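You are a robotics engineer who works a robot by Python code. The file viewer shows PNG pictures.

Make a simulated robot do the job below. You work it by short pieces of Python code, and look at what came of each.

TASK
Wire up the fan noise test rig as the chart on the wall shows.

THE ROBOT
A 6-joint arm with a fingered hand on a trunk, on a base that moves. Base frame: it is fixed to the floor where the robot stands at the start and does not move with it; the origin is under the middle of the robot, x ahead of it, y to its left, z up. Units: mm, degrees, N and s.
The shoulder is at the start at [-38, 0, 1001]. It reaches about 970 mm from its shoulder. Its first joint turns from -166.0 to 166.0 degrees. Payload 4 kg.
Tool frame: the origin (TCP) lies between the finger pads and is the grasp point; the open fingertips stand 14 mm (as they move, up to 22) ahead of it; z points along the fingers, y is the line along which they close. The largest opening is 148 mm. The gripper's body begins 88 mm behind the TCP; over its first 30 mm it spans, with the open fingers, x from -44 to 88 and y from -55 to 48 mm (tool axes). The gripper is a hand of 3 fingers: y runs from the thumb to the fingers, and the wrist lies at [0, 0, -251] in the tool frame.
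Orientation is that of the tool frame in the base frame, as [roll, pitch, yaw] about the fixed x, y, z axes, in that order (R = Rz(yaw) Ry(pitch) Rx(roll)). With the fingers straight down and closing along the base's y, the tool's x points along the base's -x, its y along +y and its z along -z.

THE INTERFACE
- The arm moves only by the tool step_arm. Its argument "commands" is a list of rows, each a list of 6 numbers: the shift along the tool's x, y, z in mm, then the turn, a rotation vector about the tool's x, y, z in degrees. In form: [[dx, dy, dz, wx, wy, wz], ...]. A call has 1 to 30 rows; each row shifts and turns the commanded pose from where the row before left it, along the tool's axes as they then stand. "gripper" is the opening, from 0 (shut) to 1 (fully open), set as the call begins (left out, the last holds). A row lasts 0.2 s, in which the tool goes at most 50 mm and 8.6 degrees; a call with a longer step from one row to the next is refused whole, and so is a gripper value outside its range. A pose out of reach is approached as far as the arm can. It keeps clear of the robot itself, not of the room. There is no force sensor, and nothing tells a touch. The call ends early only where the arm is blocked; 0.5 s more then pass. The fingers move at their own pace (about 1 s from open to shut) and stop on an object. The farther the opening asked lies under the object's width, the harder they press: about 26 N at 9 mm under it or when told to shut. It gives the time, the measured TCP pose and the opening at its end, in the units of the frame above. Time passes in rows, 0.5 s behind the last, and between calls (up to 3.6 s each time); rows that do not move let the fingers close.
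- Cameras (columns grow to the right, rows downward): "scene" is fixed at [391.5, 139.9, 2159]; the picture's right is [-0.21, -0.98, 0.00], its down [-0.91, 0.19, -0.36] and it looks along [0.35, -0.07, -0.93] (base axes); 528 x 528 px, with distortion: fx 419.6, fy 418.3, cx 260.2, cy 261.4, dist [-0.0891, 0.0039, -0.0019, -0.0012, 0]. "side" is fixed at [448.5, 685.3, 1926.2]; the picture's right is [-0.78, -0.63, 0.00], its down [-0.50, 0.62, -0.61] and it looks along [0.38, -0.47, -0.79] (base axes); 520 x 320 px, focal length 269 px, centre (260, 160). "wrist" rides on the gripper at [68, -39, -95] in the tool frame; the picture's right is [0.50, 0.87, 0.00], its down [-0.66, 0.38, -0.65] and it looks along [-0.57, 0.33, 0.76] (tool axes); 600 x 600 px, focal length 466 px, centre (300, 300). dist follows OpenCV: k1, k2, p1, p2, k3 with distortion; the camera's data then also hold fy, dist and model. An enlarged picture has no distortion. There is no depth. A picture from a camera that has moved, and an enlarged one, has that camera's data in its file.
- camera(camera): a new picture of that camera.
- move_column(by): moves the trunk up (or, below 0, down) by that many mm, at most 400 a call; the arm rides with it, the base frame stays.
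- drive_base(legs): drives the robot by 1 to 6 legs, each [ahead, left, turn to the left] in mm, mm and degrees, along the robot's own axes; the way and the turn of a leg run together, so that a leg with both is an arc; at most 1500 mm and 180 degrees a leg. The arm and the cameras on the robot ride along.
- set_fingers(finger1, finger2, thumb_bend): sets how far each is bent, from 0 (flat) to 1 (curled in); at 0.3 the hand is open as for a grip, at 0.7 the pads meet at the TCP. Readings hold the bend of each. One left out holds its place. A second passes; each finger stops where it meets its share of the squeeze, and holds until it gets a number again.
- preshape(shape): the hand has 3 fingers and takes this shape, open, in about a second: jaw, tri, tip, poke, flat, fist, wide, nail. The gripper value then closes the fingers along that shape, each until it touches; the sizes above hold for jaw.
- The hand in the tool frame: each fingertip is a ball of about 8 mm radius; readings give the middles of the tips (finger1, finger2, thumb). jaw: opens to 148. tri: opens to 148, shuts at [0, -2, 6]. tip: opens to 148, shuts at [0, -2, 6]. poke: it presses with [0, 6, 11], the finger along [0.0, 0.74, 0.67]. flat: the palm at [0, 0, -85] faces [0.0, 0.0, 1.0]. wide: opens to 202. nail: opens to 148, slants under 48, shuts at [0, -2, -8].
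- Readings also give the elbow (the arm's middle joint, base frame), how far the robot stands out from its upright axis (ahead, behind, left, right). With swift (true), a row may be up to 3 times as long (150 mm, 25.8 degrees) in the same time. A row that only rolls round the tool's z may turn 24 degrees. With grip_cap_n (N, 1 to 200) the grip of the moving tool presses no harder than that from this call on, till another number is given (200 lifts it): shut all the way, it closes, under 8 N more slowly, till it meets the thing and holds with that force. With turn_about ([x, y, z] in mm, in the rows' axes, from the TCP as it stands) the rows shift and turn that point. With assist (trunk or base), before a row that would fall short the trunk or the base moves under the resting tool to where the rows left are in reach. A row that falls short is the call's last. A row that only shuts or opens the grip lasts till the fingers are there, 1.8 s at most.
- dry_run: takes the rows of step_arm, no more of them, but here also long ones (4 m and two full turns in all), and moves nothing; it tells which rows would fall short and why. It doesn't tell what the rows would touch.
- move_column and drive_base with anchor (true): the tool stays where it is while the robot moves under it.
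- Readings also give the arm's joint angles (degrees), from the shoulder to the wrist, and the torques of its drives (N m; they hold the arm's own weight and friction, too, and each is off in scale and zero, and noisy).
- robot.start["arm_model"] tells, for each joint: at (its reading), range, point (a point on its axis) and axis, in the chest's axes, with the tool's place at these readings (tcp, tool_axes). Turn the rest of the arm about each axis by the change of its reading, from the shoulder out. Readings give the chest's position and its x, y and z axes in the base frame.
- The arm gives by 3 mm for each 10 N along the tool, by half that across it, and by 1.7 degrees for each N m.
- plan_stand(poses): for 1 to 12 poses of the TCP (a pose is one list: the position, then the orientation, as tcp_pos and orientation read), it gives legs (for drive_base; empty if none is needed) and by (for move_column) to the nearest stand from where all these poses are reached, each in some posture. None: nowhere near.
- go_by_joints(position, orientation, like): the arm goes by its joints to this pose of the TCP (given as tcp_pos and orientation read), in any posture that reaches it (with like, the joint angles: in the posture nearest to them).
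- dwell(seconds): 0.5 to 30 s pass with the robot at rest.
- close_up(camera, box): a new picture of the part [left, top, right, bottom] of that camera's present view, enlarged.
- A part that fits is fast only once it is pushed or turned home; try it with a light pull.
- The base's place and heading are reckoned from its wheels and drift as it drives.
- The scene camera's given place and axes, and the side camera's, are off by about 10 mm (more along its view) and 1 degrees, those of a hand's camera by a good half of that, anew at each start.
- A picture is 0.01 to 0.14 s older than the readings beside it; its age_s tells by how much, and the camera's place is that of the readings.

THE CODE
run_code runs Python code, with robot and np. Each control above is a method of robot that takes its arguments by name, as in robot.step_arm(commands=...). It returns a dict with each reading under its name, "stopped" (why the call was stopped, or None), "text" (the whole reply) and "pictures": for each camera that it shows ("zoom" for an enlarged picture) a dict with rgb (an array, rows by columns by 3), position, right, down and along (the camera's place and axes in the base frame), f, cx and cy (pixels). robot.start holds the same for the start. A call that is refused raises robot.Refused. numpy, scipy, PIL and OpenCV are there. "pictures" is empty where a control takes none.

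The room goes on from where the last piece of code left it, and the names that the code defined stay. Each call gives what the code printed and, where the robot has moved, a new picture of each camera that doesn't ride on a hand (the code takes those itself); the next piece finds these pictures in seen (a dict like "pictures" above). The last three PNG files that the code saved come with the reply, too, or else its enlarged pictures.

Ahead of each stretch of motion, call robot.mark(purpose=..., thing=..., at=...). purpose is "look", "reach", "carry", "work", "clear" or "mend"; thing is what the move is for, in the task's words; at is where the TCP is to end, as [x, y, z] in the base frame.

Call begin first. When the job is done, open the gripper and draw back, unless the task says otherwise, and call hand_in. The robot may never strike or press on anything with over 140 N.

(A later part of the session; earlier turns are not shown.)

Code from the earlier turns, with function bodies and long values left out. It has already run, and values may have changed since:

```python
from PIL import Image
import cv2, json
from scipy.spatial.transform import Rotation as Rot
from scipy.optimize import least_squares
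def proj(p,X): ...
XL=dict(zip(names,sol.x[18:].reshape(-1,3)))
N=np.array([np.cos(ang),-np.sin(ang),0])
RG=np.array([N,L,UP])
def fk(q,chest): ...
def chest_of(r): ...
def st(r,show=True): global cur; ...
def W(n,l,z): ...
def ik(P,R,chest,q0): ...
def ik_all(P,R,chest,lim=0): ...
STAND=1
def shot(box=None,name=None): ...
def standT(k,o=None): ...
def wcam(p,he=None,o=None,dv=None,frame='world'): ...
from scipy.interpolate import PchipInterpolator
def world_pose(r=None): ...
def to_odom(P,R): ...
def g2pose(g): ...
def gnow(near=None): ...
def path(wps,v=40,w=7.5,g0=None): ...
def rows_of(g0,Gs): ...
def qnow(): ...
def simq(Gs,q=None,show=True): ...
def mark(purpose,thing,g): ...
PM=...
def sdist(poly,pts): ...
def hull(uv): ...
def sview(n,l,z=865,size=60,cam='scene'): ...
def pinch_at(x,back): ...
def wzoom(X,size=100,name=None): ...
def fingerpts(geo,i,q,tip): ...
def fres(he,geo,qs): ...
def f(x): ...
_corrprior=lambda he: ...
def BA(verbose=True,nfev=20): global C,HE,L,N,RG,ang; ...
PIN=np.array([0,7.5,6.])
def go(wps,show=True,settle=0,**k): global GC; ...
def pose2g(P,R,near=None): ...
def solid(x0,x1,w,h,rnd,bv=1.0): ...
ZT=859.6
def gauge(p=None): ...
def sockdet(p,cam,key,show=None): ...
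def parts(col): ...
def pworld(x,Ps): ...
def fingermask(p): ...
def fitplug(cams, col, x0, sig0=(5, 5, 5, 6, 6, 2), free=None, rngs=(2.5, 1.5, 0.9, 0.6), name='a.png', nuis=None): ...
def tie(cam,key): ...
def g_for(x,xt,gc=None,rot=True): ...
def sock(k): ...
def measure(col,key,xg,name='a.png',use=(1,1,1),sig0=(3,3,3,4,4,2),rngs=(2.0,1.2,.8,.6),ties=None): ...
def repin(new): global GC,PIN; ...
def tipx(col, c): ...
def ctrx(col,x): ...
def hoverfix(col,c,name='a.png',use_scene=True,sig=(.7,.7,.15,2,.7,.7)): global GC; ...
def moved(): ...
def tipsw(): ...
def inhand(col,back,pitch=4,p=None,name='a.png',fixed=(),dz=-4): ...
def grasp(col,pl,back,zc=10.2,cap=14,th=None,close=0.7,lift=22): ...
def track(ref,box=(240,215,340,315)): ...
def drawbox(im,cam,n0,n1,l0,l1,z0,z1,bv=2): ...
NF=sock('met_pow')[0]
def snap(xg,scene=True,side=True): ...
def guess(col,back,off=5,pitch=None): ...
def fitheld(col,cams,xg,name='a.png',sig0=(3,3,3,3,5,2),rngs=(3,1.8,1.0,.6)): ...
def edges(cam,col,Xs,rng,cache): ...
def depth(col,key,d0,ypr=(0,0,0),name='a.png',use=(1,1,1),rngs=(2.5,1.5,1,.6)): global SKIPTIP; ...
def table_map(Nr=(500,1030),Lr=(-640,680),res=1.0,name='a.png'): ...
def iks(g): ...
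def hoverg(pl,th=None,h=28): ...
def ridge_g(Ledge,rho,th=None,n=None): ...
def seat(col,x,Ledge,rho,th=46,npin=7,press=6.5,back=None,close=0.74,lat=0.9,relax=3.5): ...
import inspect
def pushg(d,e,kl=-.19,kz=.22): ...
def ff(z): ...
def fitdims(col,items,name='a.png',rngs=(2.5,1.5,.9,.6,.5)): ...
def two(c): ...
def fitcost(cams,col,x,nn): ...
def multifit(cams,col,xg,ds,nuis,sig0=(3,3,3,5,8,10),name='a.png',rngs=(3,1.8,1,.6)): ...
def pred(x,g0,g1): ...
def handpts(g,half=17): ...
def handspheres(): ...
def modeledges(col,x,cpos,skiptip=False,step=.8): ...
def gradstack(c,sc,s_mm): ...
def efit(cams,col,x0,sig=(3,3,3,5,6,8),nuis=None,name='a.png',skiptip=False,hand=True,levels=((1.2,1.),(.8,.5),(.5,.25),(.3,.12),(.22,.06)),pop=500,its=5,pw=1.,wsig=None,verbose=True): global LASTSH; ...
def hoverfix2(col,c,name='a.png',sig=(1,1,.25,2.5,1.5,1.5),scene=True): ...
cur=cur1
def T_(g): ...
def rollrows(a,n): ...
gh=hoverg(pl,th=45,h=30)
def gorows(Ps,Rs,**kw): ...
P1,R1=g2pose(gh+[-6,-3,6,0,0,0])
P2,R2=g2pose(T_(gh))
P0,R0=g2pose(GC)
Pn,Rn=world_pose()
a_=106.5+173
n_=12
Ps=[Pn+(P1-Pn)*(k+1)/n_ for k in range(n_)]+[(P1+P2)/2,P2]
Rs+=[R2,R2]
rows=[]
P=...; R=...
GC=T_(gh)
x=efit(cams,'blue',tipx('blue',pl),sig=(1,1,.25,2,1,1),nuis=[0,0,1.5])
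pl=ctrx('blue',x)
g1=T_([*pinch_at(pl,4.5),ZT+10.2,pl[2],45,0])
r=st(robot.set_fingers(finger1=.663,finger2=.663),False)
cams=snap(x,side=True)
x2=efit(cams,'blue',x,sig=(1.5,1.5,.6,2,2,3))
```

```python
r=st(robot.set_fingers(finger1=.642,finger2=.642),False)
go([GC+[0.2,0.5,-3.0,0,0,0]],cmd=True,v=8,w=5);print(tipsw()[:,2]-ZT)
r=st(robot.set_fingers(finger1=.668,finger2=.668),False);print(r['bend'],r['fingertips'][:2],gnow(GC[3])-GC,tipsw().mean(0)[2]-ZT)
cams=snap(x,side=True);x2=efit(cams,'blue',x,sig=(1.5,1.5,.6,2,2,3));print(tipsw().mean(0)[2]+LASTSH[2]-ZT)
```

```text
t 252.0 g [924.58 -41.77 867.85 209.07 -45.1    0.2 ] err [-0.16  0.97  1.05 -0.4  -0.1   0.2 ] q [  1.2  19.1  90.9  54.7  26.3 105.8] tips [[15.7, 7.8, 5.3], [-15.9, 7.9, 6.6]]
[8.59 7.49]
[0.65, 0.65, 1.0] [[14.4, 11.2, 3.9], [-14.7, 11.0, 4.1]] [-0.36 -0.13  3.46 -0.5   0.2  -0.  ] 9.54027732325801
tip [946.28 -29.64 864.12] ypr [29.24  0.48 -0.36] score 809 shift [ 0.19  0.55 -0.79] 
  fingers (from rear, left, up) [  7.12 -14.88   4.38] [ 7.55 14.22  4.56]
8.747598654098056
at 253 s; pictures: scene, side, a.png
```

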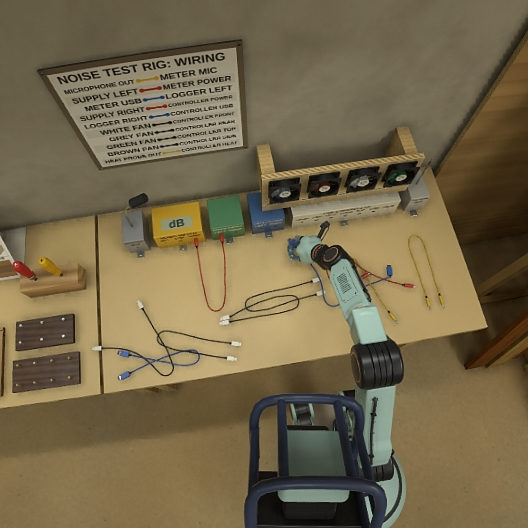

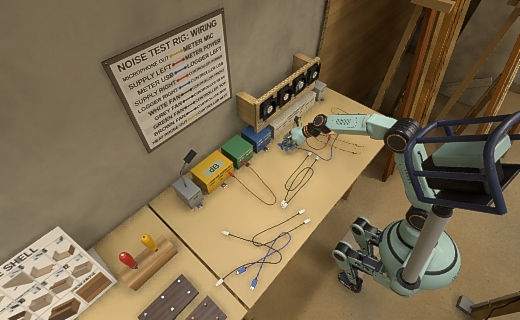

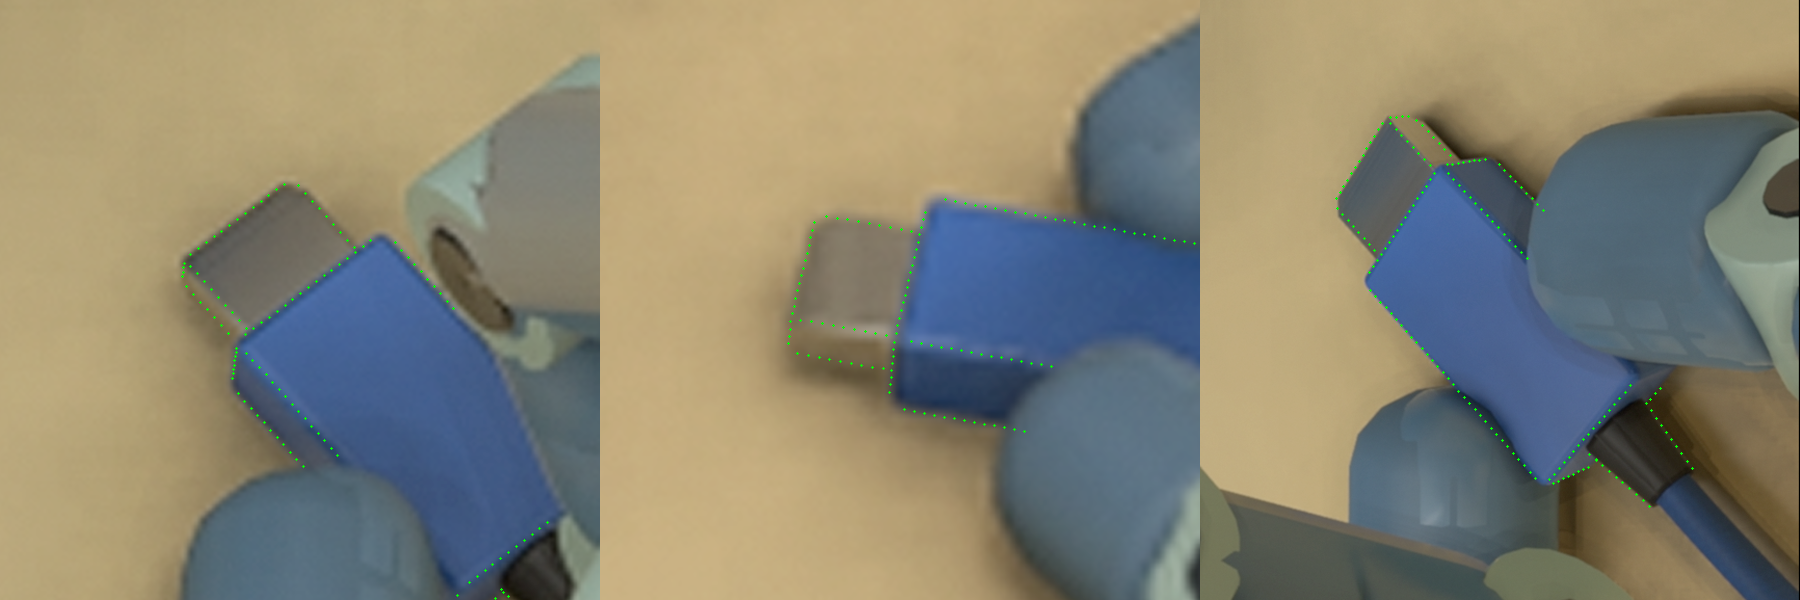

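```python
rel=(x2.copy(),GC.copy())
mark('carry','blue cable plug',GC+[0,0,18,0,0,0])
go([GC+[0,0,18,0,0,0]],cmd=True,v=9)
xg=x2+[2,1,15,0,0,0];cams=snap(xg,side=True);x=efit(cams,'blue',xg,sig=(3,3,3,3,4,5))
```

```text
t 254.3 g [924.23 -42.59 885.46 209.07 -44.6   -0.1 ] err [-0.51  0.16  0.66 -0.4   0.4  -0.1 ] q [  1.3  18.   89.5  50.4  28.1 110.7] tips [[14.1, 4.5, 7.7], [-13.1, 3.5, 7.9]]
tip [952.45 -25.32 879.89] ypr [30.13 -0.31  1.25] score 847 shift [ 0.06 -0.03 -0.5 ] 
  fingers (from rear, left, up) [  6.4  -14.86   6.11] [ 7.75 12.33  6.13]
at 254 s; pictures: scene, side, a.png
```

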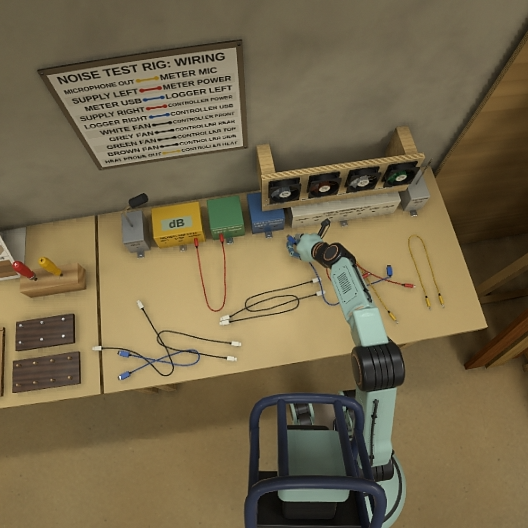

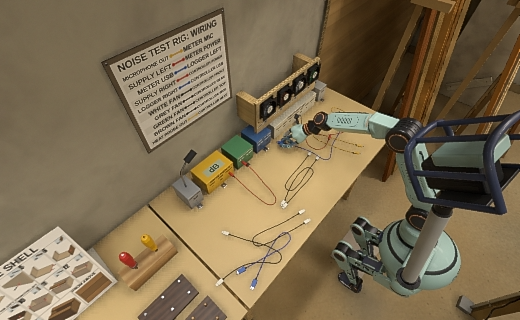

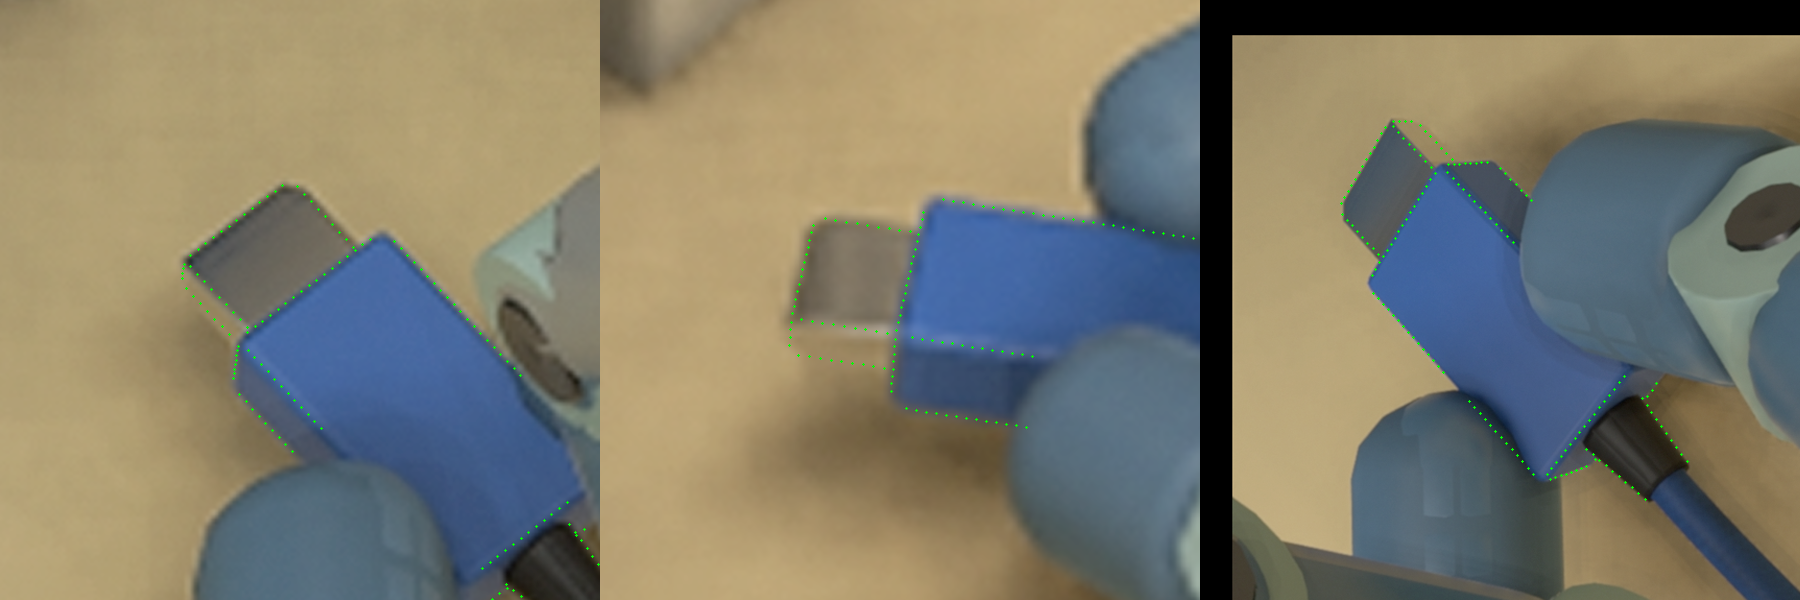

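```python
rel=(x.copy(),GC.copy())
for k in ('c_usb','log_r'):
    for d in (-40,-4,20):
        g=g_for(x,np.r_[sock(k)+[d,0,0],0,0,0]);print(k,d,g.round(1),iks(g),[np.round(q).astype(int).tolist() for q in ik_all(*to_odom(*g2pose(g)),chest_of(cur),lim=-10)][:2])
g2=g_for(x,np.r_[sock('log_r')+[-14,0,0],0,0,0])
for wps in ([g2],[(928,-25,900,198,-47,0),g2],[(928,-25,905,195,-52,0),(932,-5,908,187,-52,0),g2]):
    g0,Gs=path(wps,g0=GC,v=15,w=3.5);Q,E=simq(Gs);print(Q[:,3:].round().astype(int).tolist());print(robot.dry_run(commands=rows_of(g0,Gs))['text'])
```

```text
c_usb -40 [ 911.6 -130.6  904.4  179.3  -45.3    1.2] [] []
c_usb -4 [ 947.6 -130.6  904.4  179.3  -45.3    1.2] [] []
c_usb 20 [ 971.6 -130.6  904.4  179.3  -45.3    1.2] [] []
log_r -40 [911.6   8.3 904.4 179.3 -45.3   1.2] [[-16, 14, 93, -46, 21, -128], [-16, 14, 93, 134, -21, 52]] [[-16, 14, 93, -46, 21, -128], [-16, 14, 93, 134, -21, 52]]
log_r -4 [947.6   8.3 904.4 179.3 -45.3   1.2] [[-15, 19, 85, -38, 23, -137], [-15, 19, 85, 142, -23, 43]] [[-15, 19, 85, -38, 23, -137], [-15, 19, 85, 142, -23, 43]]
log_r 20 [971.6   8.3 904.4 179.3 -45.3   1.2] [[-14, 23, 79, -34, 25, -142], [-14, 23, 79, 146, -25, 38]] [[-14, 23, 79, -34, 25, -142], [-14, 23, 79, 146, -25, 38]]
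n 11 end q [ -8.  16.  92.  10.  12. 172.] min [ -8.  16.  90.   4.  12. 112.] max [  1.  18.  92.  50.  26. 172.] step [ 2.  1.  1. 14.  3. 16.] err 58.0
[[50, 26, 112], [46, 23, 119], [39, 20, 128], [30, 17, 140], [17, 15, 156], [4, 15, 172], [5, 14, 172], [7, 14, 172], [9, 13, 172], [10, 12, 172], [10, 12, 172]]
would fall short: row 7, 8, 9 (row 7: joint 6 at its end (1 is at the shoulder); short by 7.0 mm and 4.0 degrees; another posture of the arm reaches the last pose; with assist the robot looks for a place from which the rows are in reach)
fingertips at the last pose, as now bent (base frame): [[945.0, -58.0, 907.0], [947.0, -31.0, 906.0], [896.0, -41.0, 923.0]]
n 11 end q [ -8.  16.  92.  10.  12. 172.] min [ -8.  15.  90.   6.  12. 111.] max [  1.  17.  93.  51.  26. 172.] step [ 2.  1.  1. 18.  4. 21.] err 58.0
[[51, 26, 111], [50, 23, 115], [46, 19, 122], [38, 16, 133], [25, 14, 149], [6, 12, 170], [6, 12, 172], [7, 12, 172], [9, 12, 172], [10, 12, 172], [10, 12, 172]]
would fall short: row 7, 8, 9, 10 (row 7: joint 6 at its end (1 is at the shoulder); short by 6.0 mm and 3.0 degrees; another posture of the arm reaches the last pose; with assist the robot looks for a place from which the rows are in reach)
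fingertips at the last pose, as now bent (base frame): [[945.0, -58.0, 907.0], [947.0, -31.0, 906.0], [896.0, -41.0, 923.0]]
n 12 end q [ -8.  16.  92.  10.  12. 172.] min [ -9.  14.  91.   6.   3. 103.] max [  1.  17.  98.  66.  26. 172.] step [ 2.  1.  2. 38.  5. 41.] err 58.0
[[54, 26, 108], [59, 23, 105], [63, 19, 103], [66, 14, 103], [64, 10, 108], [44, 6, 131], [6, 4, 172], [8, 3, 172], [9, 6, 172], [10, 9, 172], [10, 11, 172], [10, 12, 172]]
would fall short: row 7, 8, 9, 10 (row 7: the arm can't take that pose from this posture; short by 7.0 mm and 3.0 degrees; another posture of the arm reaches the last pose; with assist the robot looks for a place from which the rows are in reach)
fingertips at the last pose, as now bent (base frame): [[945.0, -59.0, 907.0], [947.0, -31.0, 906.0], [896.0, -41.0, 922.0]]
at 254 s; pictures: scene, side
```

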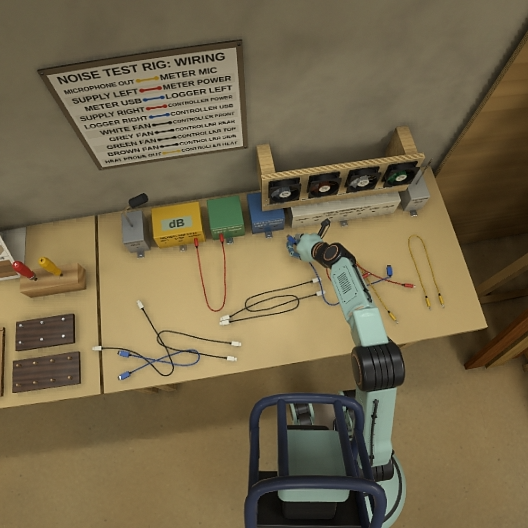

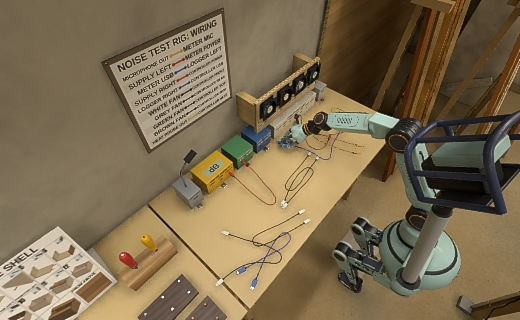

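```python
def wristpath(g1,q1,n_=12,via=None):
    ch=chest_of(cur);q0,_=ik(*to_odom(*g2pose(GC)),ch,qnow());q1,e=ik(*to_odom(*g2pose(g1)),ch,np.array(q1,float));Gs=[];Q=[];q=q0.copy();Rz,t=standT(STAND)
    s=np.cumsum(np.r_[.5,np.ones(n_-3),.6,.25]);s/=s[-1];pts=np.array([GC[:3]]+([] if via is None else list(via))+[g1[:3]]);f_=PchipInterpolator(np.linspace(0,1,len(pts)),pts)
    for s_ in s:
        w=q0[3:]+(q1[3:]-q0[3:])*s_;tg=f_(s_)
        def F(a_):
            p,R,_=fk(np.r_[a_,w],ch);return RG@(Rz@(p+R@PIN)+t)-tg
        q=np.r_[least_squares(F,q[:3]).x,w];p,R,_=fk(q,ch);Gs.append(pose2g(Rz@p+t,Rz@R,Gs[-1][3] if Gs else GC[3]));Q.append(q)
    return np.array(Gs),np.array(Q)
g2=g_for(x,np.r_[sock('log_r')+[-16,0,0],0,0,0])
Gs,Q=wristpath(g2,[-15,17,88,139,-22,47],12,via=[(922,-15,905)]);print(np.c_[Gs,Q[:,3:]].round(1));rows=rows_of(GC,Gs);print(np.abs(rows).max(0));print(robot.dry_run(commands=rows)['text'])
```

```text
[[924.  -39.9 887.7 208.1 -46.7   0.   55.8  25.8 106. ]
 [923.  -34.2 893.4 205.3 -49.6   0.3  64.3  20.9  99.9]
 [922.4 -28.8 898.3 202.2 -51.8   0.8  72.8  16.1  93.9]
 [922.1 -23.5 902.2 199.  -53.3   1.3  81.2  11.2  87.8]
 [922.  -18.3 904.5 195.8 -54.    1.8  89.7   6.3  81.7]
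 [922.1 -13.4 905.  192.6 -53.9   2.3  98.2   1.5  75.6]
 [923.2  -8.6 905.  189.4 -53.2   2.6 106.7  -3.4  69.5]
 [925.4  -4.  904.9 186.5 -51.9   2.8 115.2  -8.3  63.4]
 [928.4   0.5 904.8 183.7 -50.1   2.6 123.7 -13.2  57.3]
 [932.1   4.8 904.6 181.2 -47.7   2.1 132.1 -18.   51.2]
 [934.6   7.3 904.5 179.9 -46.1   1.5 137.2 -21.   47.6]
 [935.6   8.3 904.4 179.3 -45.3   1.2 139.4 -22.2  46.1]]
[5.49 4.99 3.38 2.88 2.91 2.05]
every row is in reach
fingertips at the last pose, as now bent (base frame): [[943.0, -58.0, 907.0], [945.0, -30.0, 906.0], [894.0, -40.0, 923.0]]
at 254 s; pictures: scene, side
```

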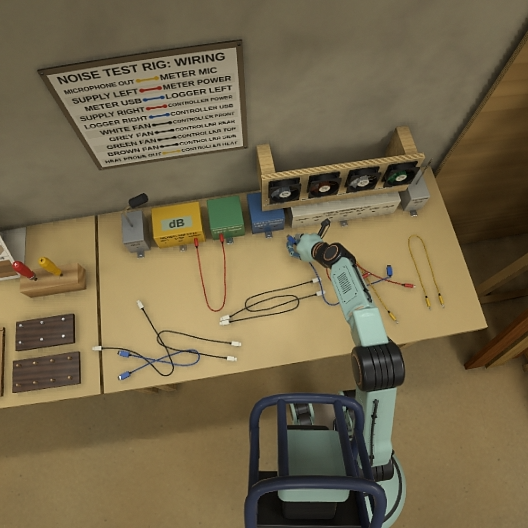

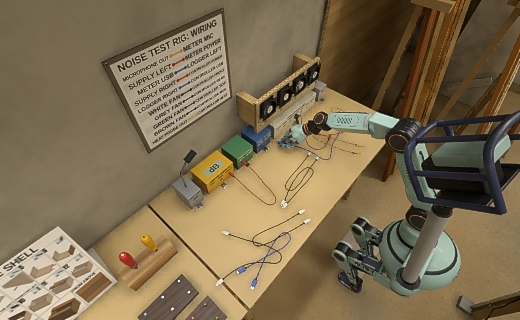

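```python
KEY='log_r';xt=np.r_[sock(KEY)+[-11,0,0],0,0,0];g2=g_for(x,xt)
Gs,Q=wristpath(g2,[-15,17,88,139,-22,47],9,via=[(924,-13,905)]);rows=rows_of(GC,Gs)
mark('carry','blue cable plug to LOGGER RIGHT',g2)
r=st(robot.step_arm(commands=rows));GC=g2.copy();print(gnow(GC[3])-GC)
def snap2(key,xg,use=(1,1,1)):
    s_=sock(key);c=(np.array(xg[:3])+s_)/2-[8,0,0];d=np.linalg.norm(np.array(xg[:3])-s_);cams=[]
    if use[0]: cams.append(sview(*c,int(40+d*.3)))
    if use[1]: cams.append(sview(*c,int(36+d*.25),'side'))
    if use[2]: cams.append(wcam(wzoom(W(*c)-N*5,int(200+d*2))))
    return cams
cams=snap2(KEY,xt);x=efit(cams,'blue',xt,sig=(3,3,3,3,4,5));print(x[:3]-sock(KEY))
```

```text
t 255.8 stop None tcp [926.2, -62.0, 914.9] [-126.1, -2.2, -81.3] w 39.8 bend [0.66, 0.66, 1.0] 
  tips [[14.1, 4.5, 7.7], [-13.1, 3.5, 7.9], [-0.7, 27.8, -39.1]] 
  q [-8.9, 13.1, 0.0, 100.0, 87.3, 0.2, 87.3]
[-17.21 -18.81   0.91  12.43  -8.58   0.95]
tip [965.1   10.04 895.94] ypr [ 5.77  7.92 -2.81] score 217 shift [0.97 5.19 1.51] 
  fingers (from rear, left, up) [  1.06 -25.66  16.64] [-1.06  1.45 17.91]
[-19.27   0.67  -3.7 ]
at 256 s; pictures: scene, side, a.png
```

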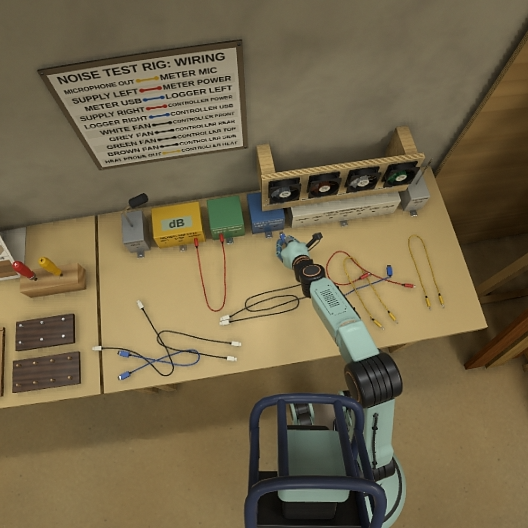

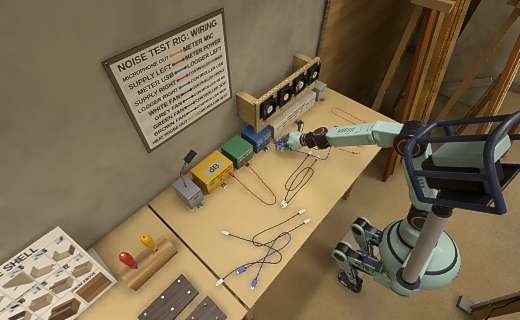

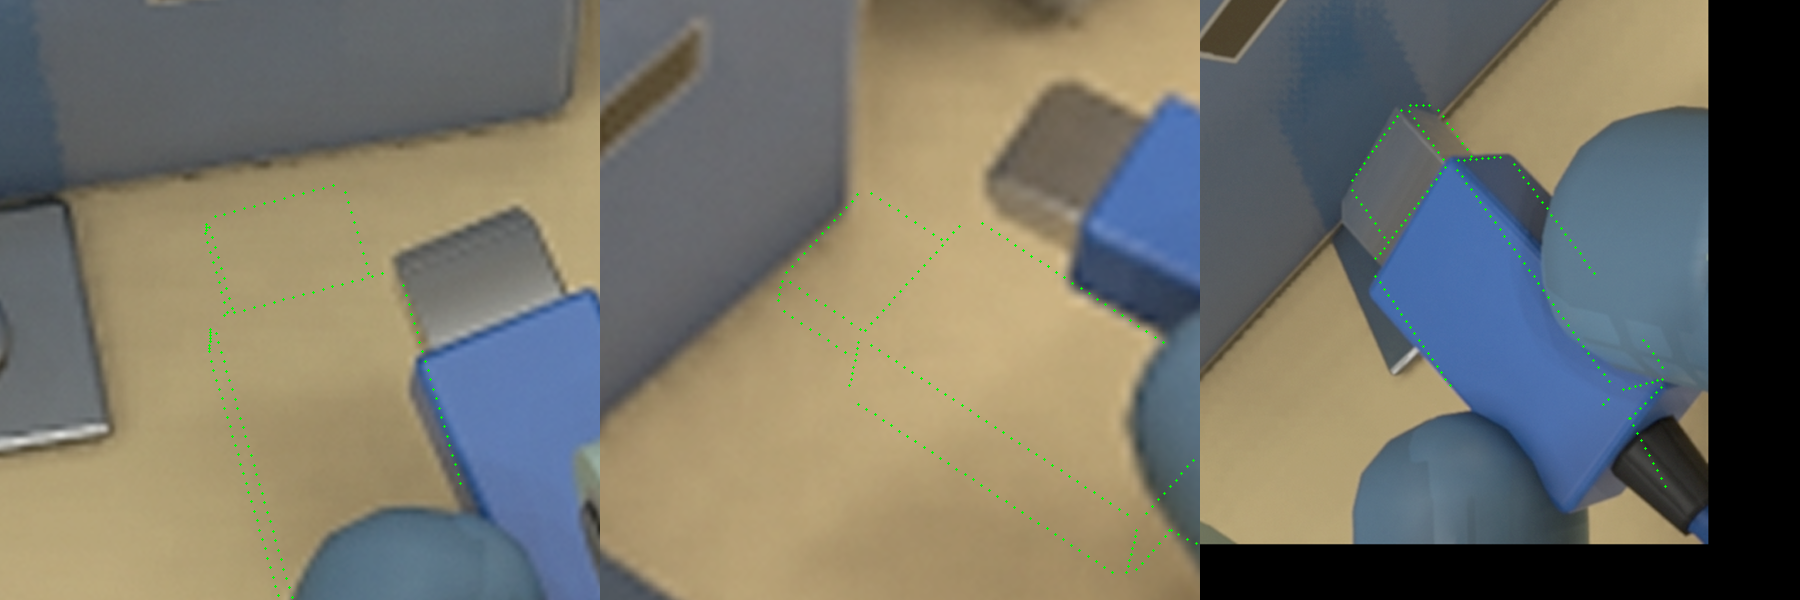

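```python
print(cur['text'][:700]);print(Gs.round(1))
GCold=GC.copy();GC=gnow(GC[3])
Gs,Q=wristpath(g2,[-15,17,88,139,-22,47],7);print(np.c_[Gs,Q[:,3:]].round(1));rows=rows_of(GC,Gs);print(robot.dry_run(commands=rows)['text'])
```

```text
time: 255.8
tcp_pos: [926.2, -62.0, 914.9]
orientation: [-126.1, -2.2, -81.3]
width: 39.8
shape: fingers
bend: [0.66, 0.66, 1.0]
fingertips: [[14.1, 4.5, 7.7], [-13.1, 3.5, 7.9], [-0.7, 27.8, -39.1]]
joint angles: [-8.9, 13.1, 0.0, 100.0, 87.3, 0.2, 87.3]
joint torques: [1.49, -18.06, 0.39, -7.57, -0.03, 0.03, 0.12]
elbow: [425.7, -119.4, 1238.0]
out of reach, approached as far as the arm can: row 5 (row 5: the arm can't take that pose from this posture; short by 4.0 mm and 2.0 degrees)
joints allow a turn about the tool's z of: [160.0, -360.0]
trunk travel left (down, up): [-70.0, 247.0]
robot x, y, heading: [255.7, -128.2, -3.1]
stands out: [690.0, 316.0, 348.0, 260.0]
chest position: [198
[[924.5 -38.2 888.9 207.6 -47.4   0.1]
 [924.2 -29.5 896.5 203.5 -51.1   0.6]
 [924.  -21.5 902.3 199.  -53.4   1.4]
 [924.  -14.2 904.9 194.5 -54.1   2.1]
 [925.1  -7.6 905.  190.  -53.4   2.7]
 [929.1  -1.5 904.9 185.8 -51.5   2.9]
 [934.9   4.1 904.7 182.  -48.6   2.4]
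 [938.9   7.1 904.5 180.1 -46.4   1.7]
 [940.6   8.3 904.4 179.3 -45.3   1.2]]
[[925.   -8.7 905.2 190.6 -53.2   2.2 125.4  -1.9  50.2]
 [928.2  -5.2 905.1 188.2 -51.8   2.2 128.5  -6.1  49.1]
 [931.5  -1.7 904.9 185.8 -50.3   2.1 131.6 -10.3  48.1]
 [934.7   1.8 904.7 183.5 -48.7   1.9 134.6 -14.6  47. ]
 [937.9   5.3 904.5 181.2 -46.9   1.6 137.7 -18.8  45.9]
 [939.8   7.4 904.4 179.9 -45.8   1.3 139.6 -21.4  45.2]
 [940.6   8.3 904.4 179.3 -45.3   1.2 140.3 -22.4  45. ]]
every row is in reach
fingertips at the last pose, as now bent (base frame): [[949.0, -59.0, 906.0], [951.0, -31.0, 905.0], [900.0, -42.0, 922.0]]
at 256 s; pictures: scene, side
```

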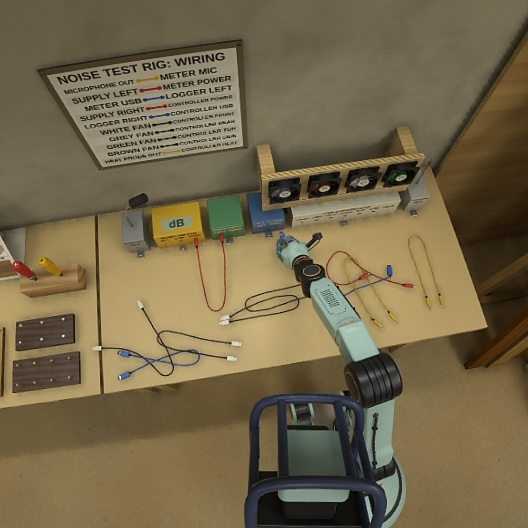

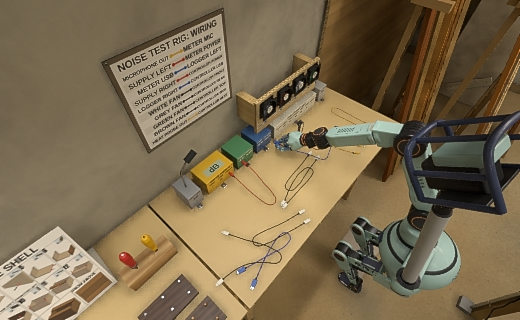

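```python
src=inspect.getsource(wristpath).replace("q0,_=ik(*to_odom(*g2pose(GC)),ch,qnow());","q0=qnow() if abs(qnow()[4])<8 else ik(*to_odom(*g2pose(GC)),ch,qnow())[0];")
exec(src)
Gs,Q=wristpath(g2,[-15,17,88,139,-22,47],7);rows=rows_of(GC,Gs);d=robot.dry_run(commands=rows)['text'];print(d)
if d.startswith('every'):
    r=st(robot.step_arm(commands=rows));GC=g2.copy();print(gnow(GC[3])-GC,'out of reach' in r['text'])
    xg=xt+np.r_[(gnow(GC[3])-GC)[:3],0,0,0];cams=snap2(KEY,xg);x=efit(cams,'blue',xg,sig=(3,3,3,3,4,5));print(x[:3]-sock(KEY))
```

```text
every row is in reach
fingertips at the last pose, as now bent (base frame): [[949.0, -59.0, 906.0], [951.0, -31.0, 905.0], [900.0, -42.0, 922.0]]
t 257.4 stop None tcp [946.2, -43.2, 914.0] [-134.6, -1.1, -93.5] w 39.9 bend [0.66, 0.66, 1.0] 
  tips [[14.1, 4.5, 7.7], [-13.1, 3.5, 7.9], [-0.7, 27.8, -39.1]] 
  q [-15.2, 18.4, 0.0, 86.5, 140.7, -22.2, 44.5]
[ 0.26  1.13  0.05  0.23 -0.08 -0.15] False
tip [973.85   9.2  899.72] ypr [1.26 0.89 0.63] score 598 shift [-0.43 -1.41 -0.73] 
  fingers (from rear, left, up) [  5.98 -14.55   5.84] [ 7.63 12.61  5.57]
[-10.52  -0.17   0.08]
at 257 s; pictures: scene, side, a.png
```

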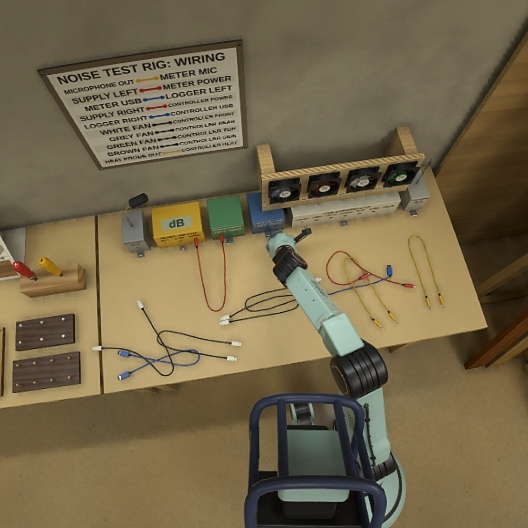

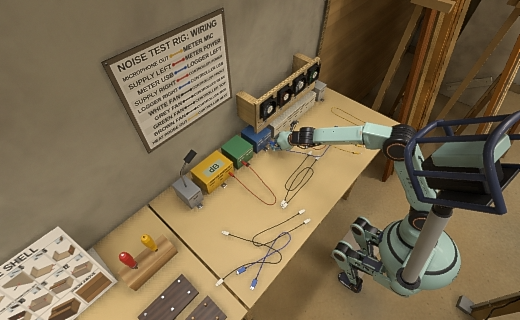

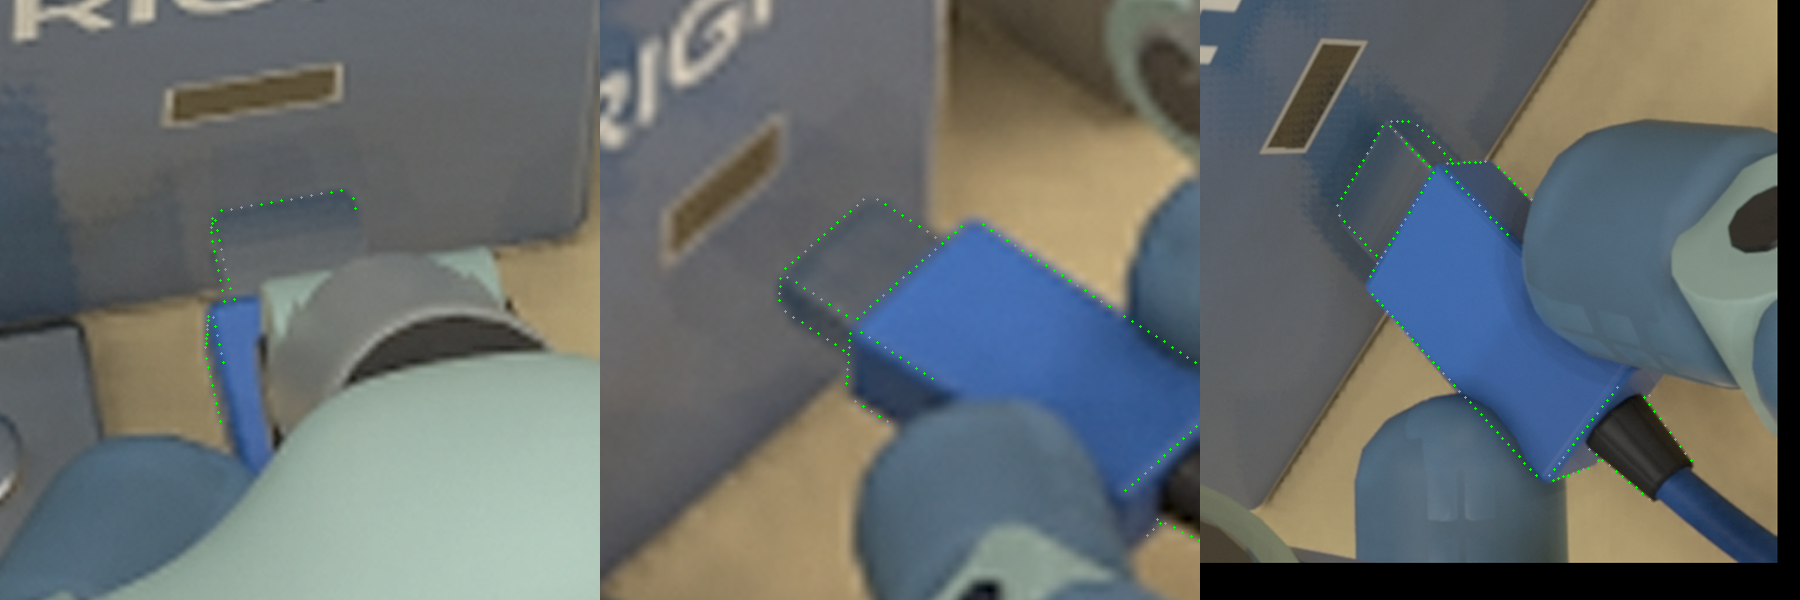

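```python
def rectify(cam,key,hw=14,hh=10,res=.1):
    s_=sock(key);ll,zz=np.meshgrid(np.arange(hw,-hw-1e-6,-res),np.arange(hh,-hh-1e-6,-res));X=(s_+np.stack([ll*0,ll,zz],-1)).reshape(-1,3)@RG
    uv=proj(cam,X).reshape(*ll.shape,2).astype(np.float32)-.5
    return cv2.remap(cam['rgb'],uv[...,0],uv[...,1],cv2.INTER_CUBIC,borderMode=cv2.BORDER_REPLICATE),ll,zz,X
SK={'blue':(13.,5.6),'white':(11.2,7.2),'red':(6.6,6.6),'yellow':(4.6,4.6)}
def tie2(cam,key,col,xg=None,rng=3.5,dims=None):
    im,ll,zz,X=rectify(cam,key);g=np.log(cv2.GaussianBlur(im.astype(np.float32),(0,0),1.2).max(2)+8);w,h=dims or SK[col];ok=np.ones(ll.shape,np.uint8)
    if xg is not None:
        uv=proj(cam,X);sc=cam['f']/((XL[key]-cam['position'])@cam['along'])
        for Xp in pworld(xg,parts(col))[:2]:
            Xp=Xp-np.outer(np.maximum(Xp@N-sock(key)[0],0),N);H=hull(proj(cam,Xp));ok&=(sdist(H,uv)>.5*sc).reshape(ll.shape)
    sd_=np.hypot(ll,zz)-w/2 if PM[col]['rnd'] else np.maximum(abs(ll)-w/2,abs(zz)-h/2);k=int(rng*10)
    a_=((sd_>-.9)&(sd_<-.15)).astype(np.float32)[k:-k,k:-k];b_=((sd_>0)&(sd_<.6)).astype(np.float32)[k:-k,k:-k];okf=ok.astype(np.float32)
    cc=lambda I,T:cv2.matchTemplate(I,T,cv2.TM_CCORR)
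    na,nb=cc(okf,a_),cc(okf,b_);sco=(cc(g*okf,b_)/(nb+30)-cc(g*okf,a_)/(na+30)*(nb/(nb+30))/(na/(na+30)+1e-6))*np.sqrt(np.minimum(na/a_.sum(),nb/b_.sum()))
    sco=cv2.GaussianBlur(sco,(0,0),1.5);i,j=np.unravel_index(sco.argmax(),sco.shape);dl,dz=-(j-k)*.1,-(i-k)*.1
    v=im.copy();v[np.abs((np.hypot(ll-dl,zz-dz)-w/2) if PM[col]['rnd'] else np.maximum(abs(ll-dl)-w/2,abs(zz-dz)-h/2))<.05]=(0,255,0);v[ok==0]//=2
    return np.array([0,dl,dz]),sco.max(),v
TIE2={}
def meas2(col,key,xg,cams=None,sig=(3,3,3,3,4,5),name='a.png',retie=(1,1,1),skiptip=False,use=(1,1,1),occl=True):
    cams=cams or snap2(key,xg,use);out=[];vs=[];nu=[]
    for c in cams:
        kd=2 if 'P' in c else 0 if c['position'][2]>2100 else 1;q=dict(c)
        if retie[kd]:
            d,s,v=tie2(c,key,col,xg if occl else None);vs.append(cv2.resize(v,(600,429)));print('tie',kd,d[1:].round(1),round(float(s),2),end='; ')
            if kd<2: TIE2[key,kd]=d
        else: d=TIE2.get((key,kd),np.zeros(3)) if kd<2 else np.zeros(3);vs.append(np.zeros((429,600,3),np.uint8))
        q['position']=c['position']-d@RG
        if kd==2 and retie[2]:
            ray_=XL[key]-q['position'];q['ray']=ray_/np.linalg.norm(ray_)
        out.append(q);nu.append(0 if kd<2 else (.25 if retie[2] else 1.))
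    x=efit(out,col,xg,sig=sig,nuis=nu,name=name,skiptip=skiptip);print('plug-socket',x[:3]-sock(key),'ypr',x[3:])
    Image.fromarray(np.vstack([np.array(Image.open(name)),np.hstack(vs)[60:-60]])).save(name);return x
x=meas2('blue',KEY,x,cams)
```

```text
tie 0 [ 0.2 -0.2] 0.29; tie 1 [-0.3 -0.7] 0.15; tie 2 [1.  1.1] 0.61; tip [973.89   9.06 899.85] ypr [1.08 0.96 0.2 ] score 597 shift [-0.03 -0.17 -0.03] 
  fingers (from rear, left, up) [  6.43 -13.31   6.33] [ 7.99 13.87  6.25]
plug-socket [-10.47  -0.31   0.21] ypr [1.08 0.96 0.2 ]
at 257 s; pictures: a.png
```

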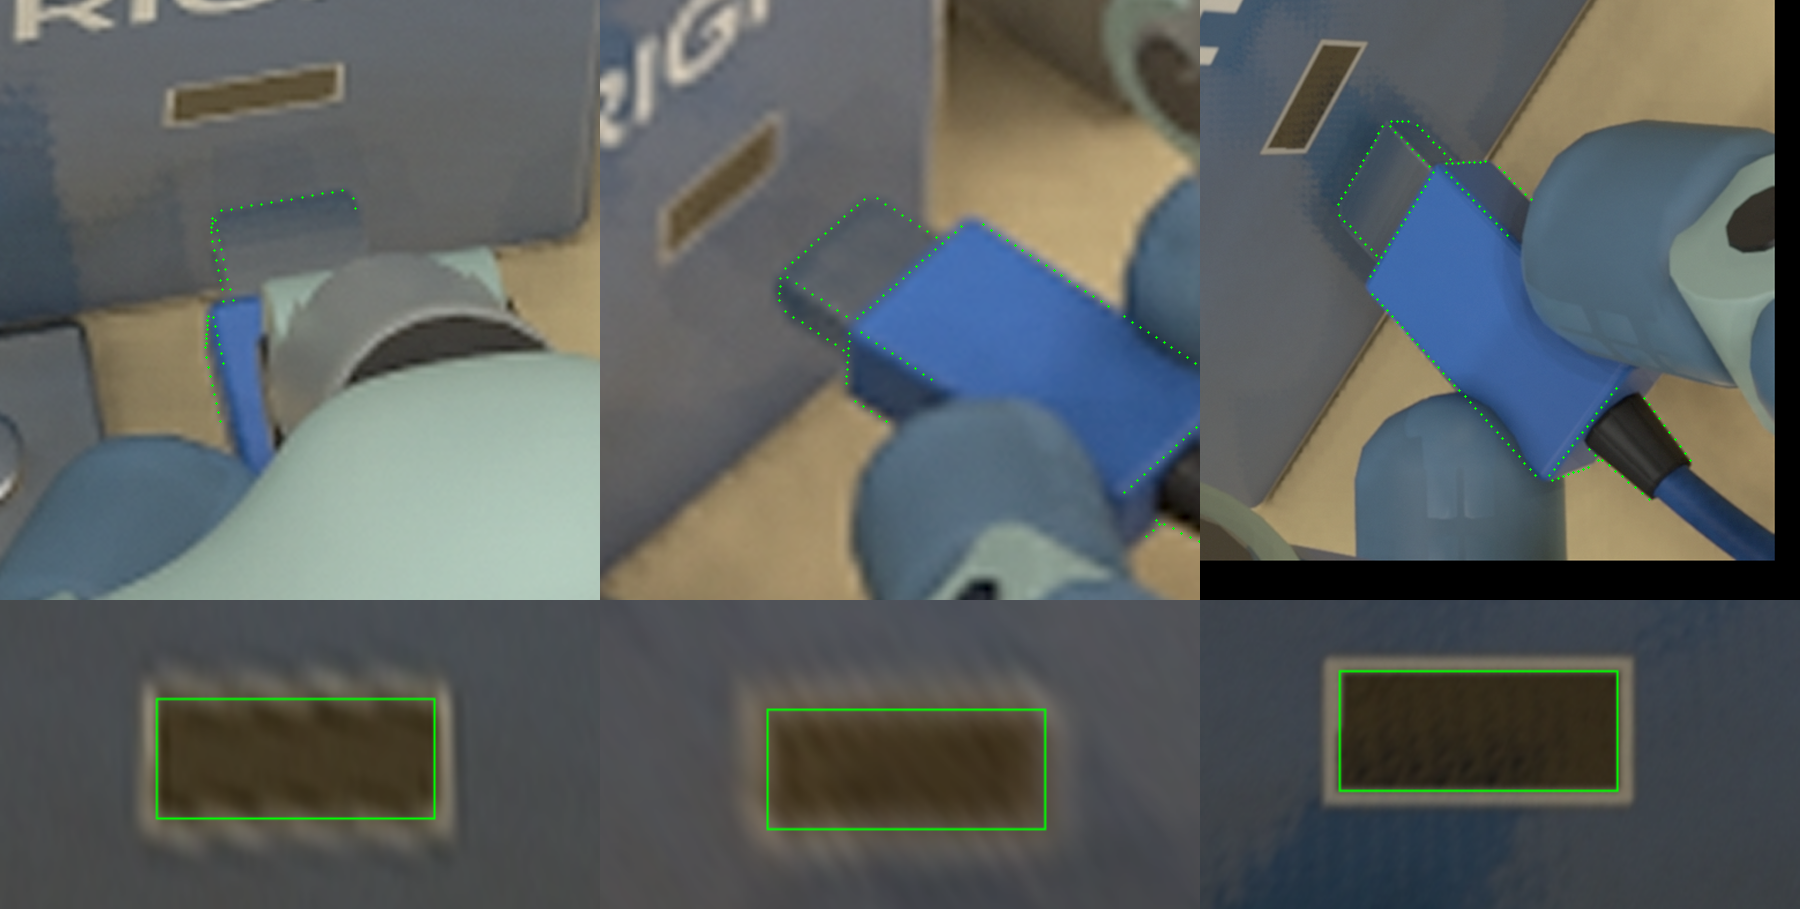

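```python
G0=g_for(x,np.r_[sock(KEY),0,0,0])
def pushg(d,dl=0,dz=0): return G0+[d,dl,dz,0,0,0]
mark('work','blue cable plug into LOGGER RIGHT',pushg(8))
go([pushg(-4),pushg(0),pushg(5)],cmd=True,v=4)
xg=np.r_[sock(KEY)+[3.5,0,0],0,0,0];cams=snap2(KEY,xg);x=meas2('blue',KEY,xg,cams,sig=(2,.7,.7,3,4,4),retie=(0,0,0),skiptip=NF-.3)
```

```text
t 258.9 g [955.61   8.88 906.58 178.47 -44.1    1.6 ] err [-0.56 -0.38  1.84  0.19  0.27  0.12] q [-15.2  21.1  81.  144.8 -25.9  40.6] tips [[14.1, 4.5, 7.7], [-13.7, 4.5, 7.4]]
tip [986.76   9.03 899.49] ypr [ 0.59 -2.26 -1.56] score 441 shift [-0.8  -0.53 -1.13] 
  fingers (from rear, left, up) [  7.01 -14.7    5.66] [ 7.85 13.08  5.89]
plug-socket [ 2.39 -0.34 -0.14] ypr [ 0.59 -2.26 -1.56]
at 259 s; pictures: scene, side, a.png
```

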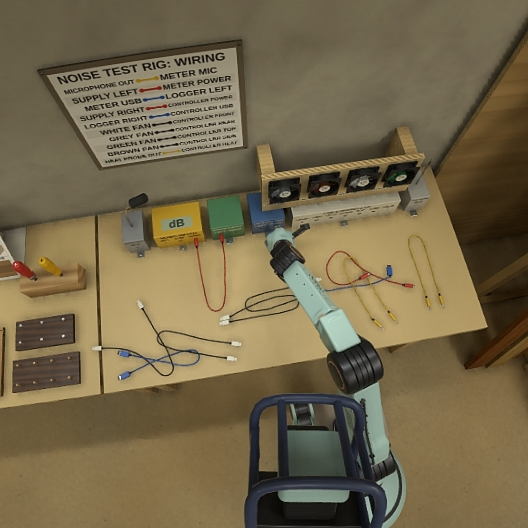

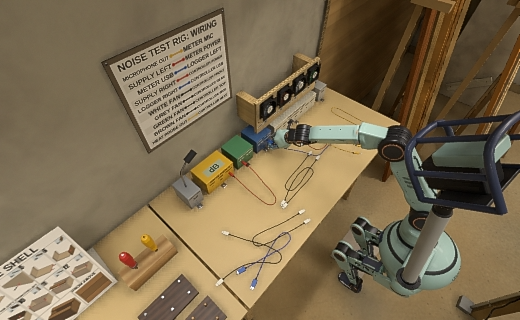

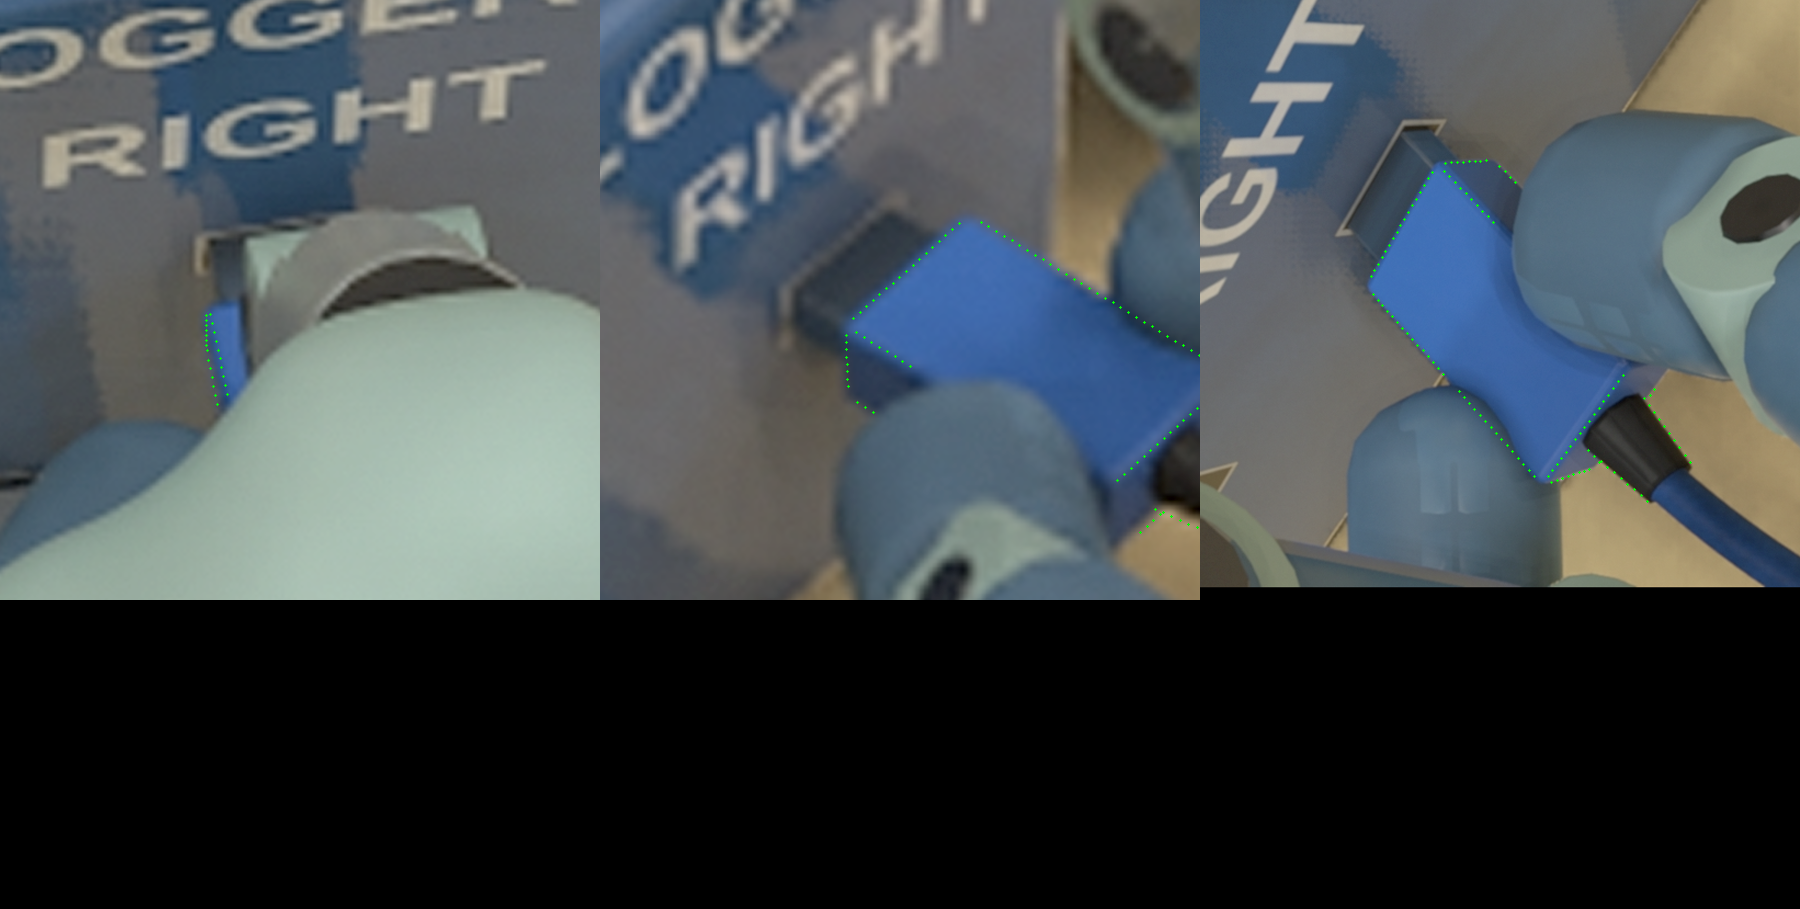

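```python
r=st(robot.set_fingers(finger1=.69,finger2=.69),False);print(r['fingertips'][:2])
go([pushg(10,0,-1.5)],cmd=True,v=5)
xg=np.r_[sock(KEY)+[5.5,0,0],0,0,0];cams=snap2(KEY,xg);x=meas2('blue',KEY,xg,cams,sig=(2.5,.7,.7,3,4,4),retie=(0,0,0),skiptip=NF-.3)
```

```text
[[13.4, 7.5, 8.6], [-13.7, 7.1, 7.7]]
t 260.4 g [959.51   8.99 903.88 178.47 -44.1    1.6 ] err [-1.66 -0.27  0.64  0.19  0.27  0.12] q [-15.1  21.9  80.1 145.2 -26.1  40.1] tips [[13.0, 9.4, 7.7], [-12.7, 9.5, 7.8]]
tip [987.46   9.22 900.42] ypr [-1.29  6.23  0.03] score 433 shift [-0.75  0.44  0.31] 
  fingers (from rear, left, up) [  7.81 -13.5    4.72] [ 7.83 12.19  3.85]
plug-socket [ 3.1  -0.15  0.79] ypr [-1.29  6.23  0.03]
at 260 s; pictures: scene, side, a.png
```

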